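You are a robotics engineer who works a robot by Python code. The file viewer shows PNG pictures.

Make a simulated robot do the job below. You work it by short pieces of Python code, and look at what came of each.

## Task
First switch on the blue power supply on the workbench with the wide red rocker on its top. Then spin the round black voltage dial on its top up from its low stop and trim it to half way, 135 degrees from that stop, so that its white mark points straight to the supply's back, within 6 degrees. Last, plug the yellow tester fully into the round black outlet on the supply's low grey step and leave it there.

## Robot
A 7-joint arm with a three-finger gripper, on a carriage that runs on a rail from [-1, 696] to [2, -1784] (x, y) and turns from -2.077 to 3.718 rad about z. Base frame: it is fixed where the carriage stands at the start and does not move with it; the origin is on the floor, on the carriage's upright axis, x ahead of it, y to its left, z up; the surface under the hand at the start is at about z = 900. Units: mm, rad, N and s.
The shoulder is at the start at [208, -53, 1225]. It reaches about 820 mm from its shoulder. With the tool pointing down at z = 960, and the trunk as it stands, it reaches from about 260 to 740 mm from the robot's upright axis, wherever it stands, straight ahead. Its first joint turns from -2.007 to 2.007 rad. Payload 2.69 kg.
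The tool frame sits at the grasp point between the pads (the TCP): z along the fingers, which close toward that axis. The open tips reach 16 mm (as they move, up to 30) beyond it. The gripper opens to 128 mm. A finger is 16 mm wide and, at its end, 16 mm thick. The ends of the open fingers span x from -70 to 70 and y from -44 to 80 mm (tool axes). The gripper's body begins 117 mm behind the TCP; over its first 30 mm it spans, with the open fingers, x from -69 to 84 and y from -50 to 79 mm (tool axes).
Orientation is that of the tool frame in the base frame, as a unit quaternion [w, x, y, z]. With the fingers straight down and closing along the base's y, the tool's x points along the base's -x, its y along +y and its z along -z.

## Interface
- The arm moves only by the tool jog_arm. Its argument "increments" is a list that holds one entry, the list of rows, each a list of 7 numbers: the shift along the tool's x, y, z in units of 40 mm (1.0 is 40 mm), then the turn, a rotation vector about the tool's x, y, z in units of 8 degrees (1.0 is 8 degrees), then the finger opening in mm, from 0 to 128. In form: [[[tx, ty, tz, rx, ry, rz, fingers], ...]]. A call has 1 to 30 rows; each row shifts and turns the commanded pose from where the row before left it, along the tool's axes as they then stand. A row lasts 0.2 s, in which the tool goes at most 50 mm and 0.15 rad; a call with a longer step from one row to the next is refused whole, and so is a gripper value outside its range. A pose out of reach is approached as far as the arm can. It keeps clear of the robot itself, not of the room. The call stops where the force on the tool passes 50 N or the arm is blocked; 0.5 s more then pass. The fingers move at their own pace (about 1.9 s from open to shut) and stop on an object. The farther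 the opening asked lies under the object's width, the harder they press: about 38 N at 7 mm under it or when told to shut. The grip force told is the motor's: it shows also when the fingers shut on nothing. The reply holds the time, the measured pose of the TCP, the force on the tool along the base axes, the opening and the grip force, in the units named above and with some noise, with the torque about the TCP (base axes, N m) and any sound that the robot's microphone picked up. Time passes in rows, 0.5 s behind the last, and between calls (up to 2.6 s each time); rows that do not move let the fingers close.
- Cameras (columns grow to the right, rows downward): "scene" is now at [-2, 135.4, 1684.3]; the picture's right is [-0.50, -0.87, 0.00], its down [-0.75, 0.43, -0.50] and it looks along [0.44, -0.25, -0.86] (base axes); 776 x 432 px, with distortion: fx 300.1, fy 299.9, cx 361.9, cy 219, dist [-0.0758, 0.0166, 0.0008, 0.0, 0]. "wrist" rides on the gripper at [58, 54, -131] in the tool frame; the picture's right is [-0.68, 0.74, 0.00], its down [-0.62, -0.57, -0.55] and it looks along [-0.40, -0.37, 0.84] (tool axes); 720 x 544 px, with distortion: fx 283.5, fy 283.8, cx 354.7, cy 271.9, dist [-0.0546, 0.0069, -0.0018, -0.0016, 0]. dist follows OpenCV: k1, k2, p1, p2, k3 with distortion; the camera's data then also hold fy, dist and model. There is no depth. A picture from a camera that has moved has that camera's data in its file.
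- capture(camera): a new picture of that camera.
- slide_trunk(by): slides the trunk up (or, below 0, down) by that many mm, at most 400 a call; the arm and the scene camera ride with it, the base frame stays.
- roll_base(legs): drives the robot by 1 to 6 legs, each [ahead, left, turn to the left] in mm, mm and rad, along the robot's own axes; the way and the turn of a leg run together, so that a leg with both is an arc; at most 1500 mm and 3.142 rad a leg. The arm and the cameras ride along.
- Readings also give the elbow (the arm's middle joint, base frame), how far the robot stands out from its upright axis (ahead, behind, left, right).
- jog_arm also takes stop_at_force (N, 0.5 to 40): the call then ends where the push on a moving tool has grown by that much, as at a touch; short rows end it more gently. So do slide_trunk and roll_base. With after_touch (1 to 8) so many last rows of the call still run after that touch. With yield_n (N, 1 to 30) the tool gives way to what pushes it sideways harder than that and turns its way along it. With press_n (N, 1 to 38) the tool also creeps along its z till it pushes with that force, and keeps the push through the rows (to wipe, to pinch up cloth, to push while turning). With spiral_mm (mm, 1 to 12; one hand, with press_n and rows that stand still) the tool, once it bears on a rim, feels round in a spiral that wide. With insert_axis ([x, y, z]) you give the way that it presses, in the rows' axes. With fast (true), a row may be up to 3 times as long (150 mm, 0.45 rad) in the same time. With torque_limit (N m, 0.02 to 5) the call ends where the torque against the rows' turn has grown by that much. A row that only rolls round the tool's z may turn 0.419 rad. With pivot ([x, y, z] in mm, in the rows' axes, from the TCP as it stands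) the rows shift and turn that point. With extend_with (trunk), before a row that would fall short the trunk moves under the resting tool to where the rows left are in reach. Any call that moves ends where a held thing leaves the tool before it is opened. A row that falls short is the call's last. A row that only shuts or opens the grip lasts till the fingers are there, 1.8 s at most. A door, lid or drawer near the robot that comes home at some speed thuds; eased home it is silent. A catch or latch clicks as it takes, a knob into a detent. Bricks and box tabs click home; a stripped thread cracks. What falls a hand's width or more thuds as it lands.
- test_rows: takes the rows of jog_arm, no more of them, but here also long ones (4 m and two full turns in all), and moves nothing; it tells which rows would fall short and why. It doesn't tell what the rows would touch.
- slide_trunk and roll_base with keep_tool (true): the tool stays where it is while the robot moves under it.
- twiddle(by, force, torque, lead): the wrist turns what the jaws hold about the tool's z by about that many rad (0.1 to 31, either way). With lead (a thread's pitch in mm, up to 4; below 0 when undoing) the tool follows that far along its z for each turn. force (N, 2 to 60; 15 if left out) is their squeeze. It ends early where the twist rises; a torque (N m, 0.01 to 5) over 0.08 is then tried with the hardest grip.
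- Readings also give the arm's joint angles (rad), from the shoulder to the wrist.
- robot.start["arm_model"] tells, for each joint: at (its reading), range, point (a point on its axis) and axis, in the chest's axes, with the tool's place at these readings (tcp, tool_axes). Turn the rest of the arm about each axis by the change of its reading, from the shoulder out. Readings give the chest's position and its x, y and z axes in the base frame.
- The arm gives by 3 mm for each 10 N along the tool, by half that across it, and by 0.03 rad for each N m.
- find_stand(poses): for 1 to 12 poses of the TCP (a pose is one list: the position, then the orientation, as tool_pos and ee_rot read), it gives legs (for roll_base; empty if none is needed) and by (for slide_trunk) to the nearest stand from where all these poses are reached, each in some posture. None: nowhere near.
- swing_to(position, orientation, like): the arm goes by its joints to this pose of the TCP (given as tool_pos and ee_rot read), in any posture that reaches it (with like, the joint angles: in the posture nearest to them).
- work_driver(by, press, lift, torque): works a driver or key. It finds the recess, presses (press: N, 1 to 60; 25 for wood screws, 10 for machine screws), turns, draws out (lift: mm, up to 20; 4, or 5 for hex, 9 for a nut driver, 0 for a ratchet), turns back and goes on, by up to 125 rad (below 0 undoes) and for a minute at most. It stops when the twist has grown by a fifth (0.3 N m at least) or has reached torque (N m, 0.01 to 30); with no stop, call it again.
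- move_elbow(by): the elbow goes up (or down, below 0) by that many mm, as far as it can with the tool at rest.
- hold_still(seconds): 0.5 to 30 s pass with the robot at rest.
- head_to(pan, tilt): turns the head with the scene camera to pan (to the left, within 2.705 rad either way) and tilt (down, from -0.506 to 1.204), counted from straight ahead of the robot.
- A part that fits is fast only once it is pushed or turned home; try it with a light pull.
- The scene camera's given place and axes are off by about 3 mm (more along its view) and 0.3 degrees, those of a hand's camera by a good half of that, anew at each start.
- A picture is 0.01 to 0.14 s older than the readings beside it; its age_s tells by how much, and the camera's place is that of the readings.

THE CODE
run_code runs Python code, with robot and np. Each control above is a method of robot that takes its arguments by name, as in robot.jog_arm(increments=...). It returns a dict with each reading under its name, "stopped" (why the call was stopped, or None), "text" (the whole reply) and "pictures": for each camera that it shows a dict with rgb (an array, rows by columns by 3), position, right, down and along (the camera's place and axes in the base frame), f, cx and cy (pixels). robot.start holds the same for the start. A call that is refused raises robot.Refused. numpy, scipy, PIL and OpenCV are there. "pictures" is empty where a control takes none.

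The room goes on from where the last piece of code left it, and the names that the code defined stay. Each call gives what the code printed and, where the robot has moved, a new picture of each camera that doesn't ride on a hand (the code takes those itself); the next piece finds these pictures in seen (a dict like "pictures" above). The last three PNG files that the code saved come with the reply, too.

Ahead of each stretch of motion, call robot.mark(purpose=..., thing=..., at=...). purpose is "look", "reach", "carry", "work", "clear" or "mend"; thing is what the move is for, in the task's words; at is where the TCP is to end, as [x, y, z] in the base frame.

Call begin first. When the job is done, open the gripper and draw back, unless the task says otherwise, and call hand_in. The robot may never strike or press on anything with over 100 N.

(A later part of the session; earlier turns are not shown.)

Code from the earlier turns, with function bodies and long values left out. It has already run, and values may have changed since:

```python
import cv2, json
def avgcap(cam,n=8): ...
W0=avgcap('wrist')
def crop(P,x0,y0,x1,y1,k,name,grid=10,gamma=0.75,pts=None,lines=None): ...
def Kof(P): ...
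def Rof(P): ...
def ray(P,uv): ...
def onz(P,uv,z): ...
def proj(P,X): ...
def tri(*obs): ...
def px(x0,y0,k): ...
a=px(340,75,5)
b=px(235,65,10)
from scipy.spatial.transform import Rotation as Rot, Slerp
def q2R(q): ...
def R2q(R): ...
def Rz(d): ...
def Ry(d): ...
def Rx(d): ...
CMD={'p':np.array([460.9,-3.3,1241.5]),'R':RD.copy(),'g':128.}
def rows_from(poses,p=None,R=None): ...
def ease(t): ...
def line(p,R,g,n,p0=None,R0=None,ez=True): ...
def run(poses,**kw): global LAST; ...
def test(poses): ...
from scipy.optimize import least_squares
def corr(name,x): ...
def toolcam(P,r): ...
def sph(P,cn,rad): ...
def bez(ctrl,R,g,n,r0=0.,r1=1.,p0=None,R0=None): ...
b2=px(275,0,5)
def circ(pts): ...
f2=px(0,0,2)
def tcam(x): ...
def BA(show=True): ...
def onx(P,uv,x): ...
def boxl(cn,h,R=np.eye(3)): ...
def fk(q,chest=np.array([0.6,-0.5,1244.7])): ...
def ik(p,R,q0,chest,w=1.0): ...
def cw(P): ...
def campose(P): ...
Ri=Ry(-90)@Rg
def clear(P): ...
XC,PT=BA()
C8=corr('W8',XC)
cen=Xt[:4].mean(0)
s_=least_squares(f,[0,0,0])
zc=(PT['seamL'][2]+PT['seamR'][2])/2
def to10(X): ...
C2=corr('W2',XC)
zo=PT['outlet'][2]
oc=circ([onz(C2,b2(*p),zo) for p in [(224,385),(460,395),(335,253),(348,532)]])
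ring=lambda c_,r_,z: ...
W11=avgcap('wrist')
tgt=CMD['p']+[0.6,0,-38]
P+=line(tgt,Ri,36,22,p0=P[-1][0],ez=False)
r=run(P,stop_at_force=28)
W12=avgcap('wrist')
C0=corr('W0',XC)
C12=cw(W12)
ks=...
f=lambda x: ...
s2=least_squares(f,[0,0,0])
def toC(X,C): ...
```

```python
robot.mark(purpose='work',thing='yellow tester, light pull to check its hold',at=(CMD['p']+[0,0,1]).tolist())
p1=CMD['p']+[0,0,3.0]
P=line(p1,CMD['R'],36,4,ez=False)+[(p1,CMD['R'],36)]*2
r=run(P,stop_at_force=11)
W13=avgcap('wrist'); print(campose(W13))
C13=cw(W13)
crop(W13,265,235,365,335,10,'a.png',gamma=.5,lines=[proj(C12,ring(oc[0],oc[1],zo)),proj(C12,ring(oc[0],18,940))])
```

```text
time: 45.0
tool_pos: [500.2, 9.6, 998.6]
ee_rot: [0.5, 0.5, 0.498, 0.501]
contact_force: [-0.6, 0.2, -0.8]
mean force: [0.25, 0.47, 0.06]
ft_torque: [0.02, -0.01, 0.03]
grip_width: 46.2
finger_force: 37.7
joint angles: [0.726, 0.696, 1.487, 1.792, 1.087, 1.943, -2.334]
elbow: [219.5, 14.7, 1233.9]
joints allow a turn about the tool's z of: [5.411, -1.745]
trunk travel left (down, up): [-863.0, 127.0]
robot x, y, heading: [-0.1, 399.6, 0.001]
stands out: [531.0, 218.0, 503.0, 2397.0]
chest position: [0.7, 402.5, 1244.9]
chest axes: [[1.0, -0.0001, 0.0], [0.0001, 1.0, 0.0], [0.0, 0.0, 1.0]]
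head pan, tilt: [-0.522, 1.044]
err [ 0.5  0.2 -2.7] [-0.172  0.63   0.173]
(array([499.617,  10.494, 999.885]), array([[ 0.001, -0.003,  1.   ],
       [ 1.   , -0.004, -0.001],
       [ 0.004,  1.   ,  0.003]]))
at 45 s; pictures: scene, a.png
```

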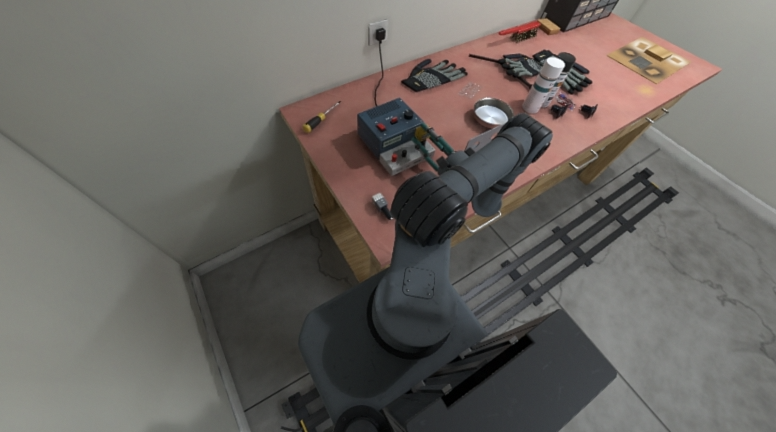

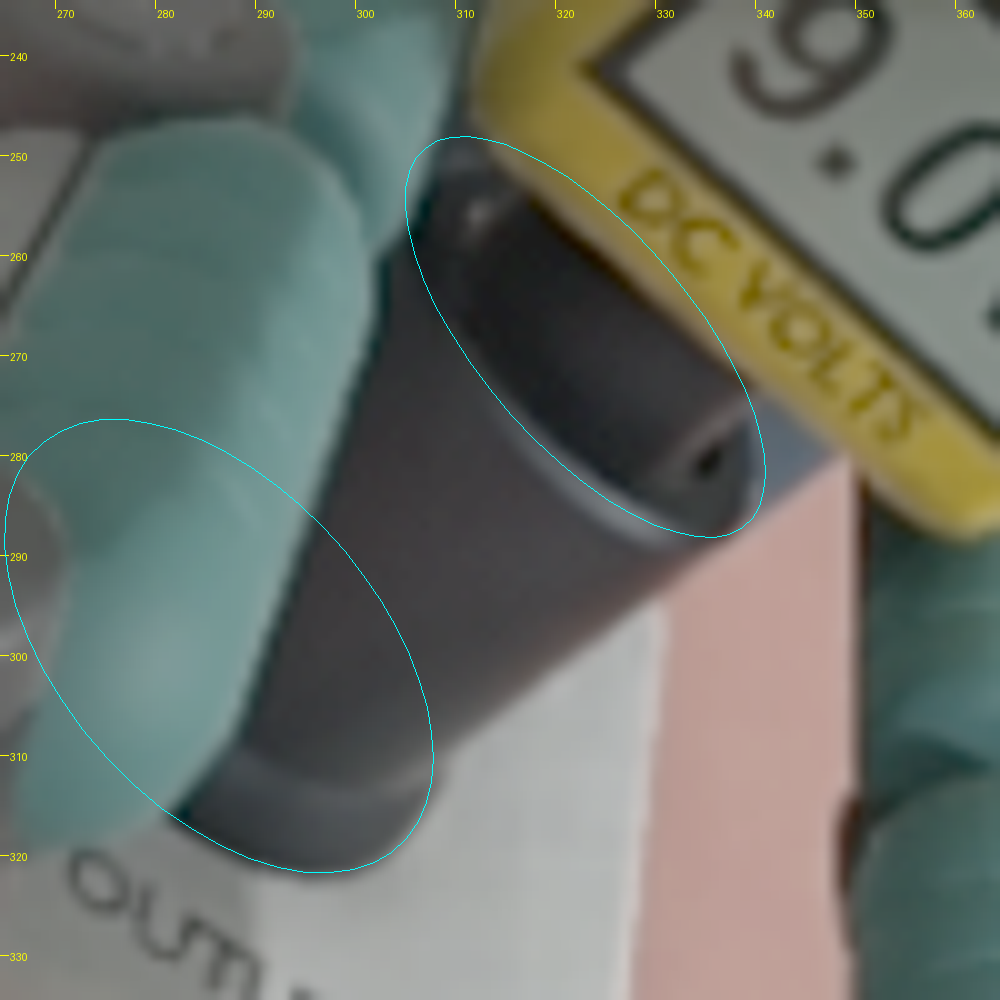

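```python
CMD.update(p=np.array([500,9.6,998.8]),R=Ri.copy())
p1=CMD['p']+[0,0,1.5]
r=run(line(p1,Ri,36,3,ez=False)+[(p1,Ri,36)]*2,stop_at_force=4)
W14=avgcap('wrist'); print(campose(W14)[0])
def shift(A,B,x0,y0,x1,y1):
    g=lambda P:cv2.cvtColor(P['rgb'][y0:y1,x0:x1],cv2.COLOR_RGB2GRAY).astype(np.float32)
    return cv2.findTransformECC(g(A),g(B),np.eye(2,3,dtype=np.float32),cv2.MOTION_TRANSLATION,(3,100,1e-6),None,1)[1][:,2]
for B in (W13,W14): print(shift(W12,B,275,322,305,345),shift(W12,B,293,185,325,210),shift(W12,B,330,225,380,275))
crop(W14,265,235,365,335,10,'a.png',gamma=.5,lines=[proj(C12,ring(oc[0],oc[1],zo)),proj(C12,ring(oc[0],18,940))])
```

```text
time: 46.1
tool_pos: [500.3, 8.4, 1000.1]
ee_rot: [0.499, 0.501, 0.498, 0.501]
contact_force: [-1.1, 0.2, -1.6]
mean force: [-0.44, 0.08, -2.3]
ft_torque: [0.02, 0.06, 0.0]
grip_width: 46.2
finger_force: 38.0
joint angles: [0.726, 0.696, 1.484, 1.796, 1.087, 1.941, -2.334]
elbow: [217.4, 13.6, 1235.0]
joints allow a turn about the tool's z of: [5.411, -1.745]
trunk travel left (down, up): [-863.0, 127.0]
robot x, y, heading: [-0.1, 399.6, 0.001]
stands out: [530.0, 219.0, 503.0, 2397.0]
chest position: [0.9, 402.3, 1244.9]
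chest axes: [[1.0, -0.0001, -0.0002], [0.0001, 1.0, 0.0001], [0.0002, -0.0001, 1.0]]
head pan, tilt: [-0.522, 1.044]
err [ 0.3 -1.2 -0.2] [ 0.287 -0.057 -0.057]
[ 500.75    10.398 1000.401]
[-0.457 -0.166] [ 0.609 -0.231] [-0.025  0.02 ]
[-1.024  0.199] [0.219 0.26 ] [-0.047 -0.035]
at 46 s; pictures: scene, a.png
```

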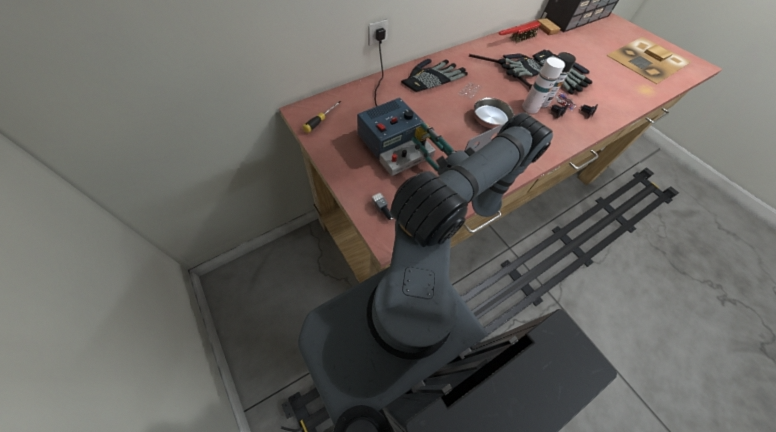

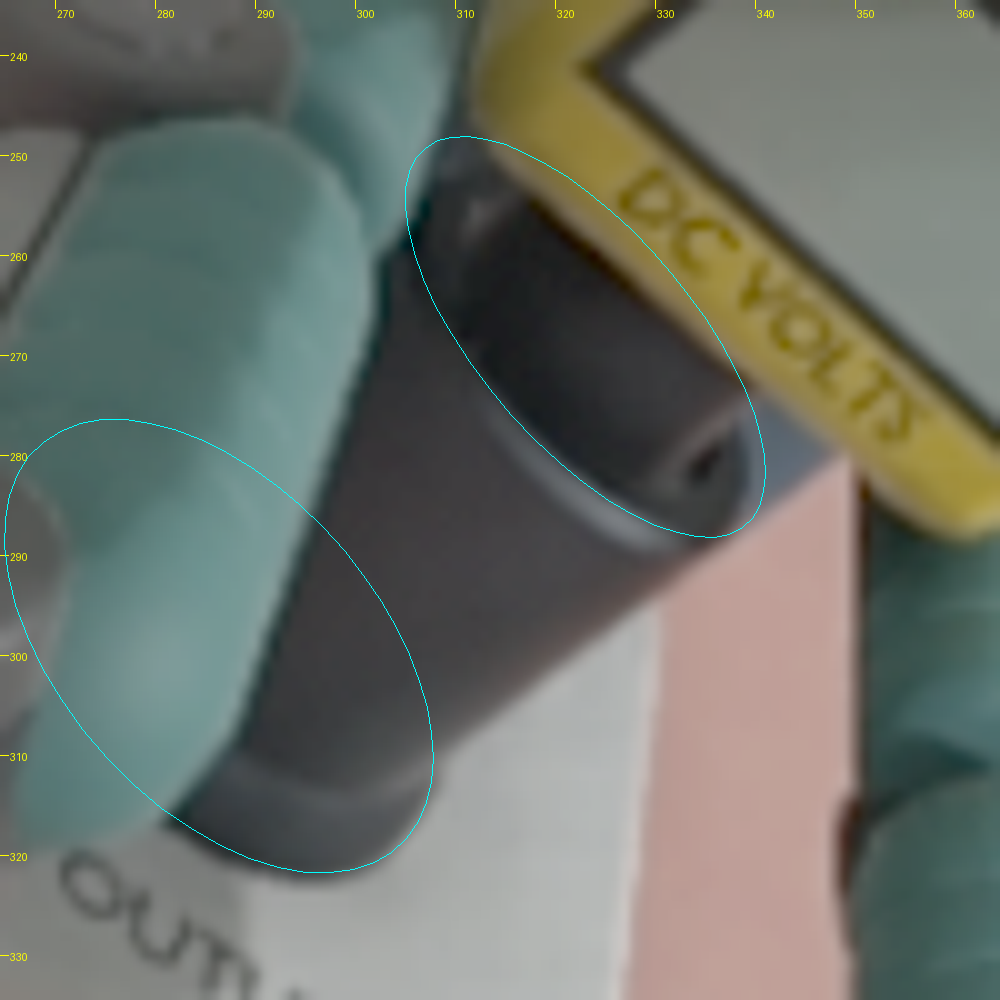

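```python
robot.mark(purpose='work',thing='yellow tester, press it home in the outlet',at=[500,9.5,996])
p1=np.array([500,9.6,993.])
r=run(line(p1,Ri,36,5,ez=False)+[(p1,Ri,36)]*2,stop_at_force=36)
W15=avgcap('wrist'); print(campose(W15)[0])
def depth(W):
    # pose of the camera against the supply, by tracking its marks from W12
    g=lambda P:cv2.cvtColor(P['rgb'],cv2.COLOR_RGB2GRAY).astype(np.float32)
    A,B=g(W12),g(W); X=[];U=[]
    F=[((96,195.5),'z',940),((171.5,252),'z',940),((53.5,169),'z',940.8),((318,353.5),'z',940.8),((293,336),'z',940),((312,195),'x',561),((300,205),'x',561),((196,114),'x',560.5),((220,136),'x',560.5),((258,172),'x',560.5),((243,98),'z',999.7),((55,226),'x',483),((142,283),'x',483),((278,366),'x',483)]
    for (u,v),k,val in F:
        u,v=int(u),int(v); Mx=np.array([[1,0,8],[0,1,8]],np.float32)
        T=A[v-9:v+10,u-9:u+10]; I=B[v-17:v+18,u-17:u+18]
        m=cv2.matchTemplate(I,T,cv2.TM_CCOEFF_NORMED); Mx[:,2]=cv2.minMaxLoc(m)[3]
        try: cc,Mx=cv2.findTransformECC(T,I,Mx,cv2.MOTION_TRANSLATION,(3,100,1e-6),None,1)
        except cv2.error: continue
        if cc>.8: X.append(onz(C12,(u,v),val) if k=='z' else onx(C12,(u,v),val)); U.append(np.array([u,v])+Mx[:,2]-8)
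    def cam(x):
        C=dict(C12); C['position']=C12['position']+x[:3]; C['right'],C['down'],C['along']=(Rot.from_rotvec(np.radians(x[3:])).as_matrix()@Rof(C12)).T; return C
    so=least_squares(lambda x:(proj(cam(x),np.array(X))-np.array(U)).ravel(),np.zeros(6),loss='soft_l1',f_scale=.2)
    print(len(X),'rms',np.sqrt(np.mean(so.fun**2)).round(2),'rot',so.x[3:],'barrel end',toC([314.26,cen[1],zc],cam(so.x)),'slip',shift(W12,W,325,250,360,282))
for W in (W12,W13,W14,W15): depth(W)
crop(W15,235,180,420,370,5,'a.png',gamma=.5,lines=[proj(C12,ring(oc[0],oc[1],zo))])
```

```text
time: 47.8
tool_pos: [498.8, 9.0, 999.8]
ee_rot: [0.503, 0.499, 0.494, 0.504]
contact_force: [-0.9, 1.3, 14.7]
mean force: [-1.29, 0.75, 14.42]
ft_torque: [0.04, -0.16, 0.03]
grip_width: 46.2
finger_force: 37.5
joint angles: [0.728, 0.695, 1.503, 1.773, 1.082, 1.958, -2.335]
elbow: [217.4, 13.4, 1230.8]
joints allow a turn about the tool's z of: [5.411, -1.745]
trunk travel left (down, up): [-863.0, 127.0]
robot x, y, heading: [-0.1, 399.6, 0.001]
stands out: [530.0, 219.0, 503.0, 2397.0]
chest position: [-2.5, 405.5, 1245.8]
chest axes: [[1.0, -0.0001, 0.0013], [0.0001, 1.0, -0.001], [-0.0013, 0.001, 1.0]]
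head pan, tilt: [-0.522, 1.044]
err [-1.2 -0.6  6.8] [ 0.344 -0.802 -0.229]
[ 499.972   10.342 1000.319]
14 rms 0.0 rot [0. 0. 0.] barrel end [[518.043   9.081 944.817]] slip [-0.  0.]
14 rms 0.03 rot [-0.162  0.711 -0.023] barrel end [[517.755   9.127 944.928]] slip [-0.022  0.016]
13 rms 0.04 rot [-0.165  0.81  -0.013] barrel end [[517.679   9.146 945.466]] slip [-0.018 -0.015]
14 rms 0.04 rot [-0.113  0.04  -0.137] barrel end [[517.79    9.152 944.799]] slip [0.003 0.005]
at 48 s; pictures: scene, a.png
```

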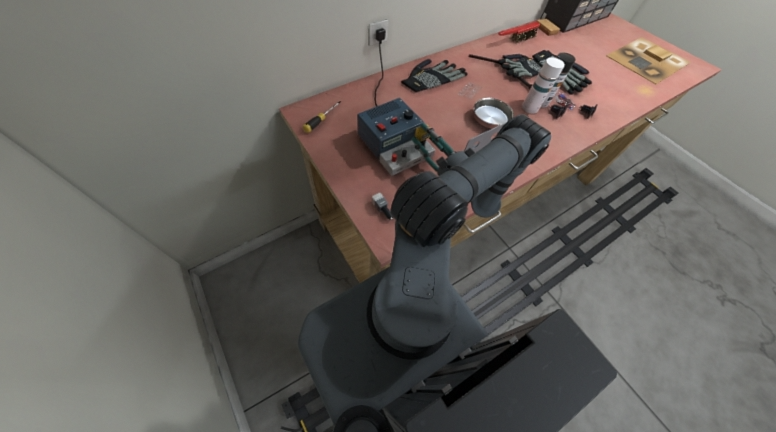

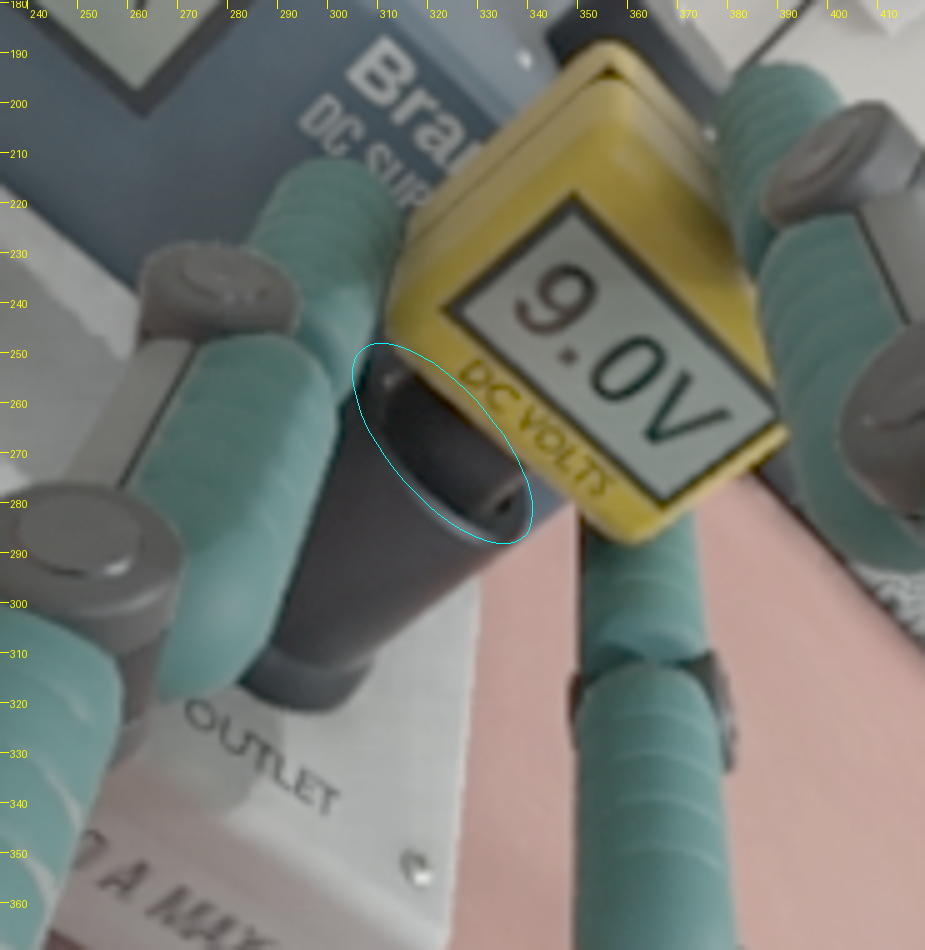

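```python
pe=np.array([425,9.6,1045.])
robot.mark(purpose='clear',thing='yellow tester',at=pe.tolist())
p1=np.array([500,9.6,997.])
P=[(p1-[0,0,2],Ri,68),(p1-[0,0,2],Ri,68)]
r=run(P)
P=bez([p1+[-50,0,2],p1+[-75,0,2],pe],Ri,68,9)
test(P)
if r['grip_width']>62: r=run(P)
W16=avgcap('wrist'); S16=avgcap('scene')
crop(W16,0,0,720,544,2,'b.png',grid=50)
crop(S16,345,85,455,185,9,'c.png')
```

```text
time: 48.5
tool_pos: [499.8, 9.5, 996.7]
ee_rot: [0.502, 0.501, 0.497, 0.5]
contact_force: [-0.2, -0.2, -0.3]
ft_torque: [0.02, 0.03, 0.01]
grip_width: 68.3
finger_force: 0.1
joint angles: [0.724, 0.696, 1.497, 1.782, 1.089, 1.944, -2.337]
elbow: [221.9, 13.9, 1232.6]
joints allow a turn about the tool's z of: [5.411, -1.745]
trunk travel left (down, up): [-863.0, 127.0]
robot x, y, heading: [-0.1, 399.6, 0.001]
stands out: [530.0, 219.0, 503.0, 2397.0]
chest position: [-1.7, 403.6, 1244.9]
chest axes: [[1.0, -0.0001, 0.0003], [0.0001, 1.0, -0.0002], [-0.0003, 0.0002, 1.0]]
head pan, tilt: [-0.522, 1.044]
err [-0.2 -0.1  1.7] [ 0.115 -0.229 -0.344]
every row is in reach
time: 50.6
tool_pos: [425.5, 9.3, 1045.9]
ee_rot: [0.5, 0.502, 0.499, 0.5]
contact_force: [-1.0, 0.2, -0.5]
ft_torque: [0.04, -0.02, 0.04]
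grip_width: 68.3
finger_force: 0.1
joint angles: [0.822, 0.827, 1.323, 2.004, 0.892, 1.892, -2.36]
elbow: [149.1, 2.5, 1282.4]
joints allow a turn about the tool's z of: [5.411, -1.571]
trunk travel left (down, up): [-863.0, 127.0]
robot x, y, heading: [-0.1, 399.6, 0.001]
stands out: [454.0, 219.0, 503.0, 2397.0]
chest position: [-1.4, 403.3, 1245.0]
chest axes: [[1.0, -0.0001, 0.0001], [0.0001, 1.0, 0.0], [-0.0001, 0.0, 1.0]]
head pan, tilt: [-0.522, 1.044]
err [ 0.5 -0.3  0.9] [ 0.172  0.057 -0.172]
at 51 s; pictures: scene, b.png, c.png
```

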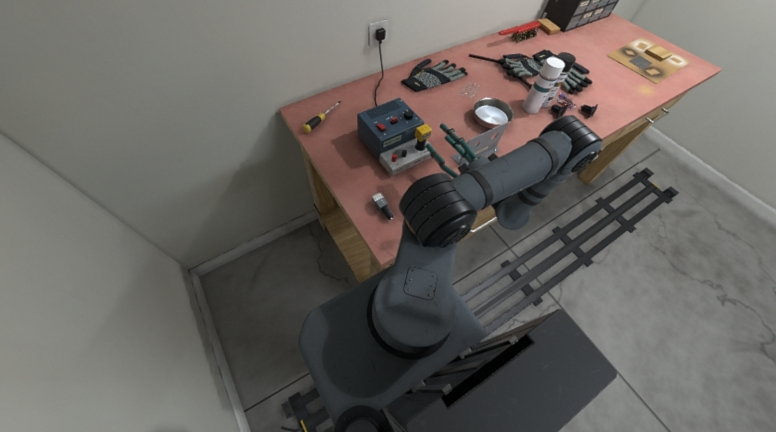

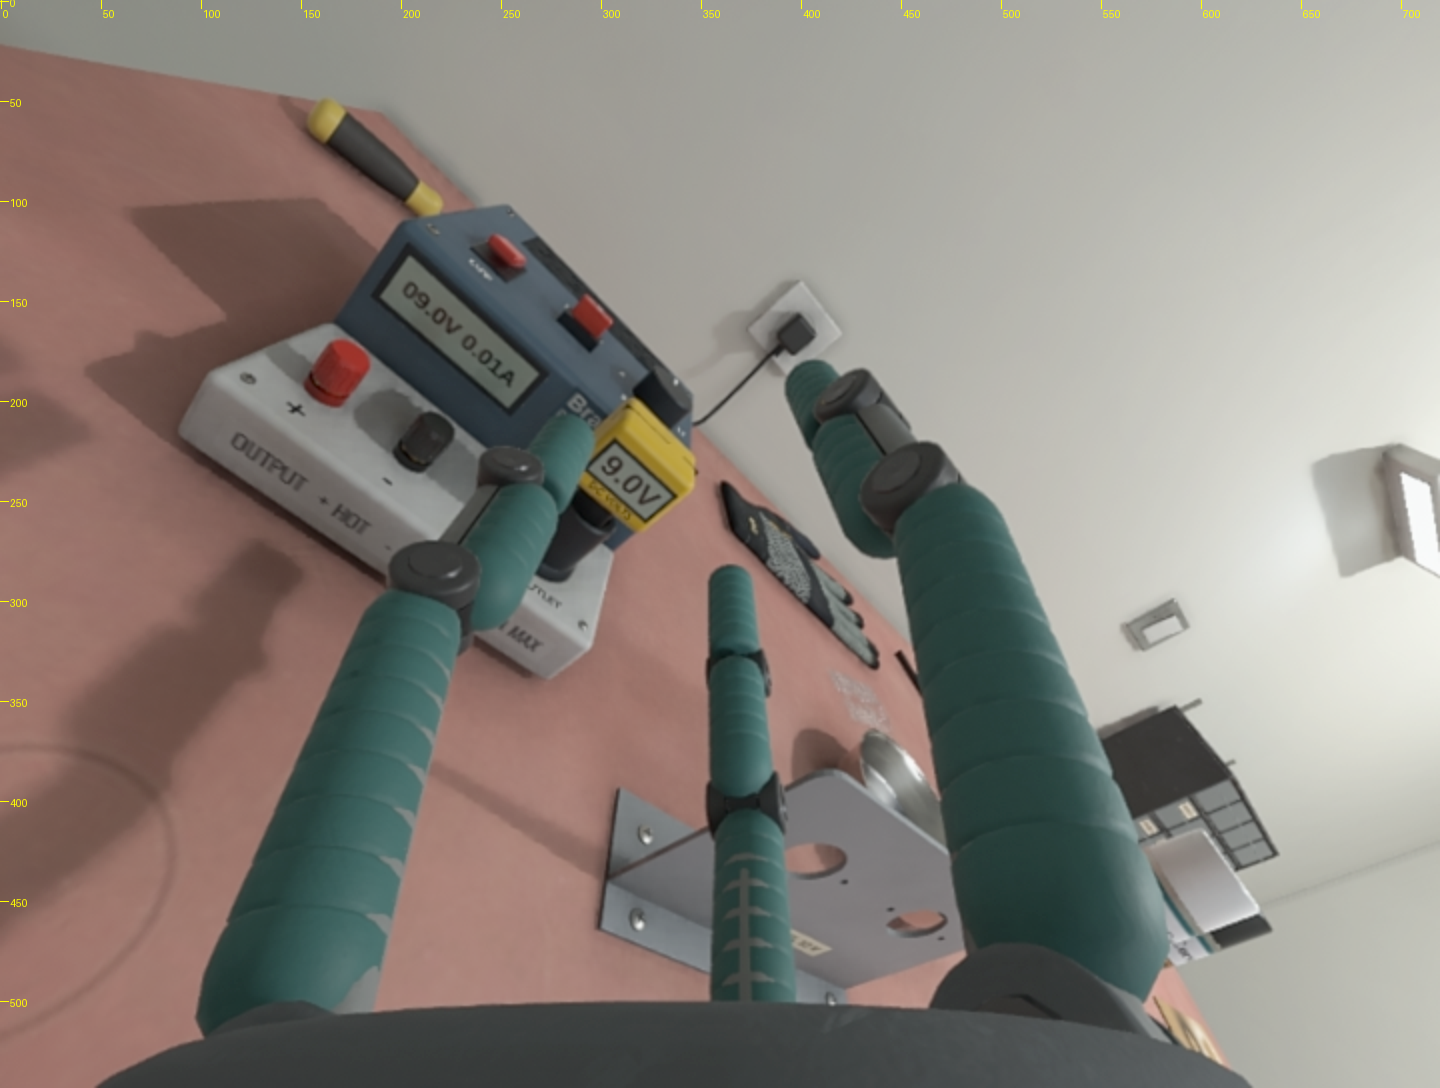

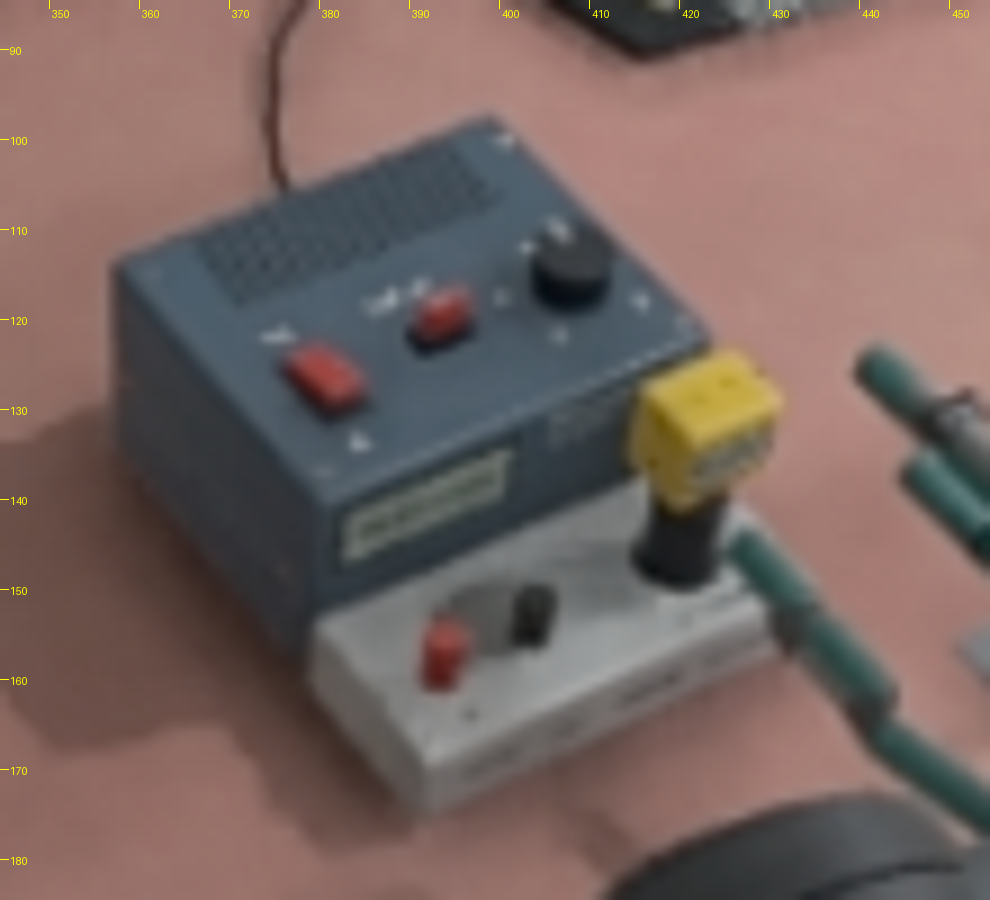

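```python
robot.hold_still(seconds=2)
W17=avgcap('wrist')
print(shift(W16,W17,298,215,340,262),shift(W16,W17,190,125,270,205))
crop(W17,170,90,370,310,5,'a.png')
```

```text
[0.115 0.056] [0.017 0.044]
at 53 s; pictures: scene, a.png
```

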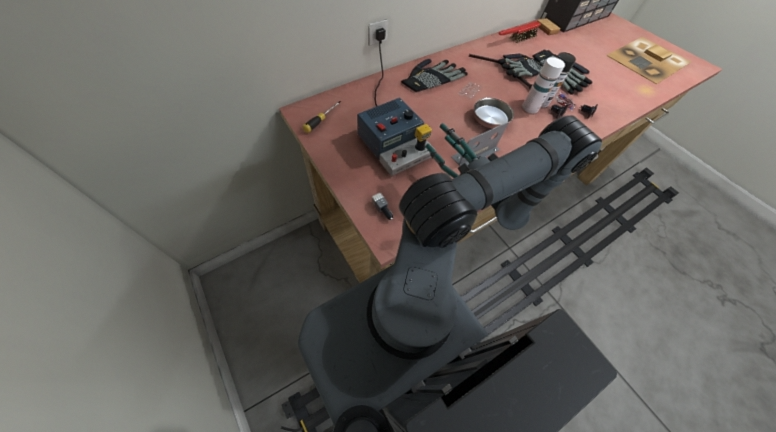

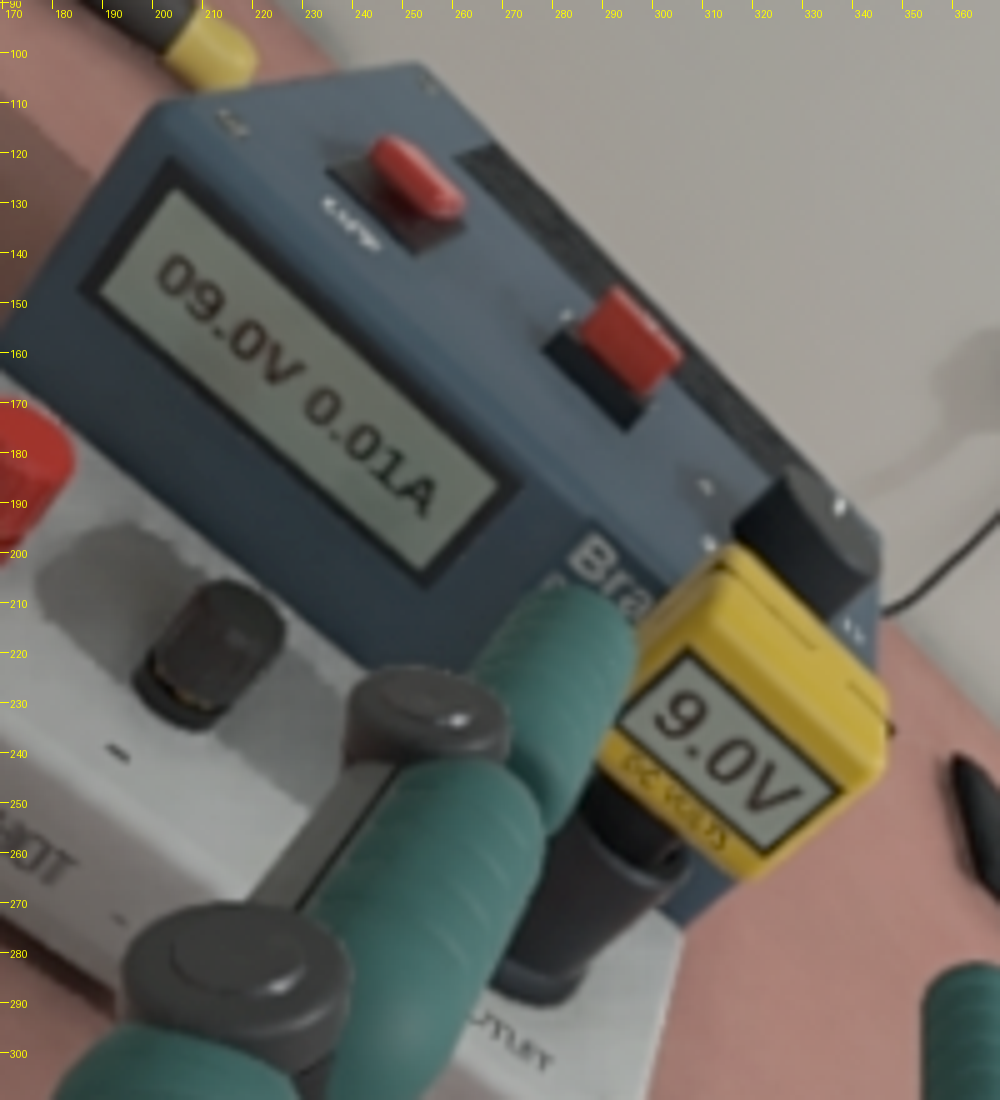

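Request:
hand_in()

```text
Handed in.
```

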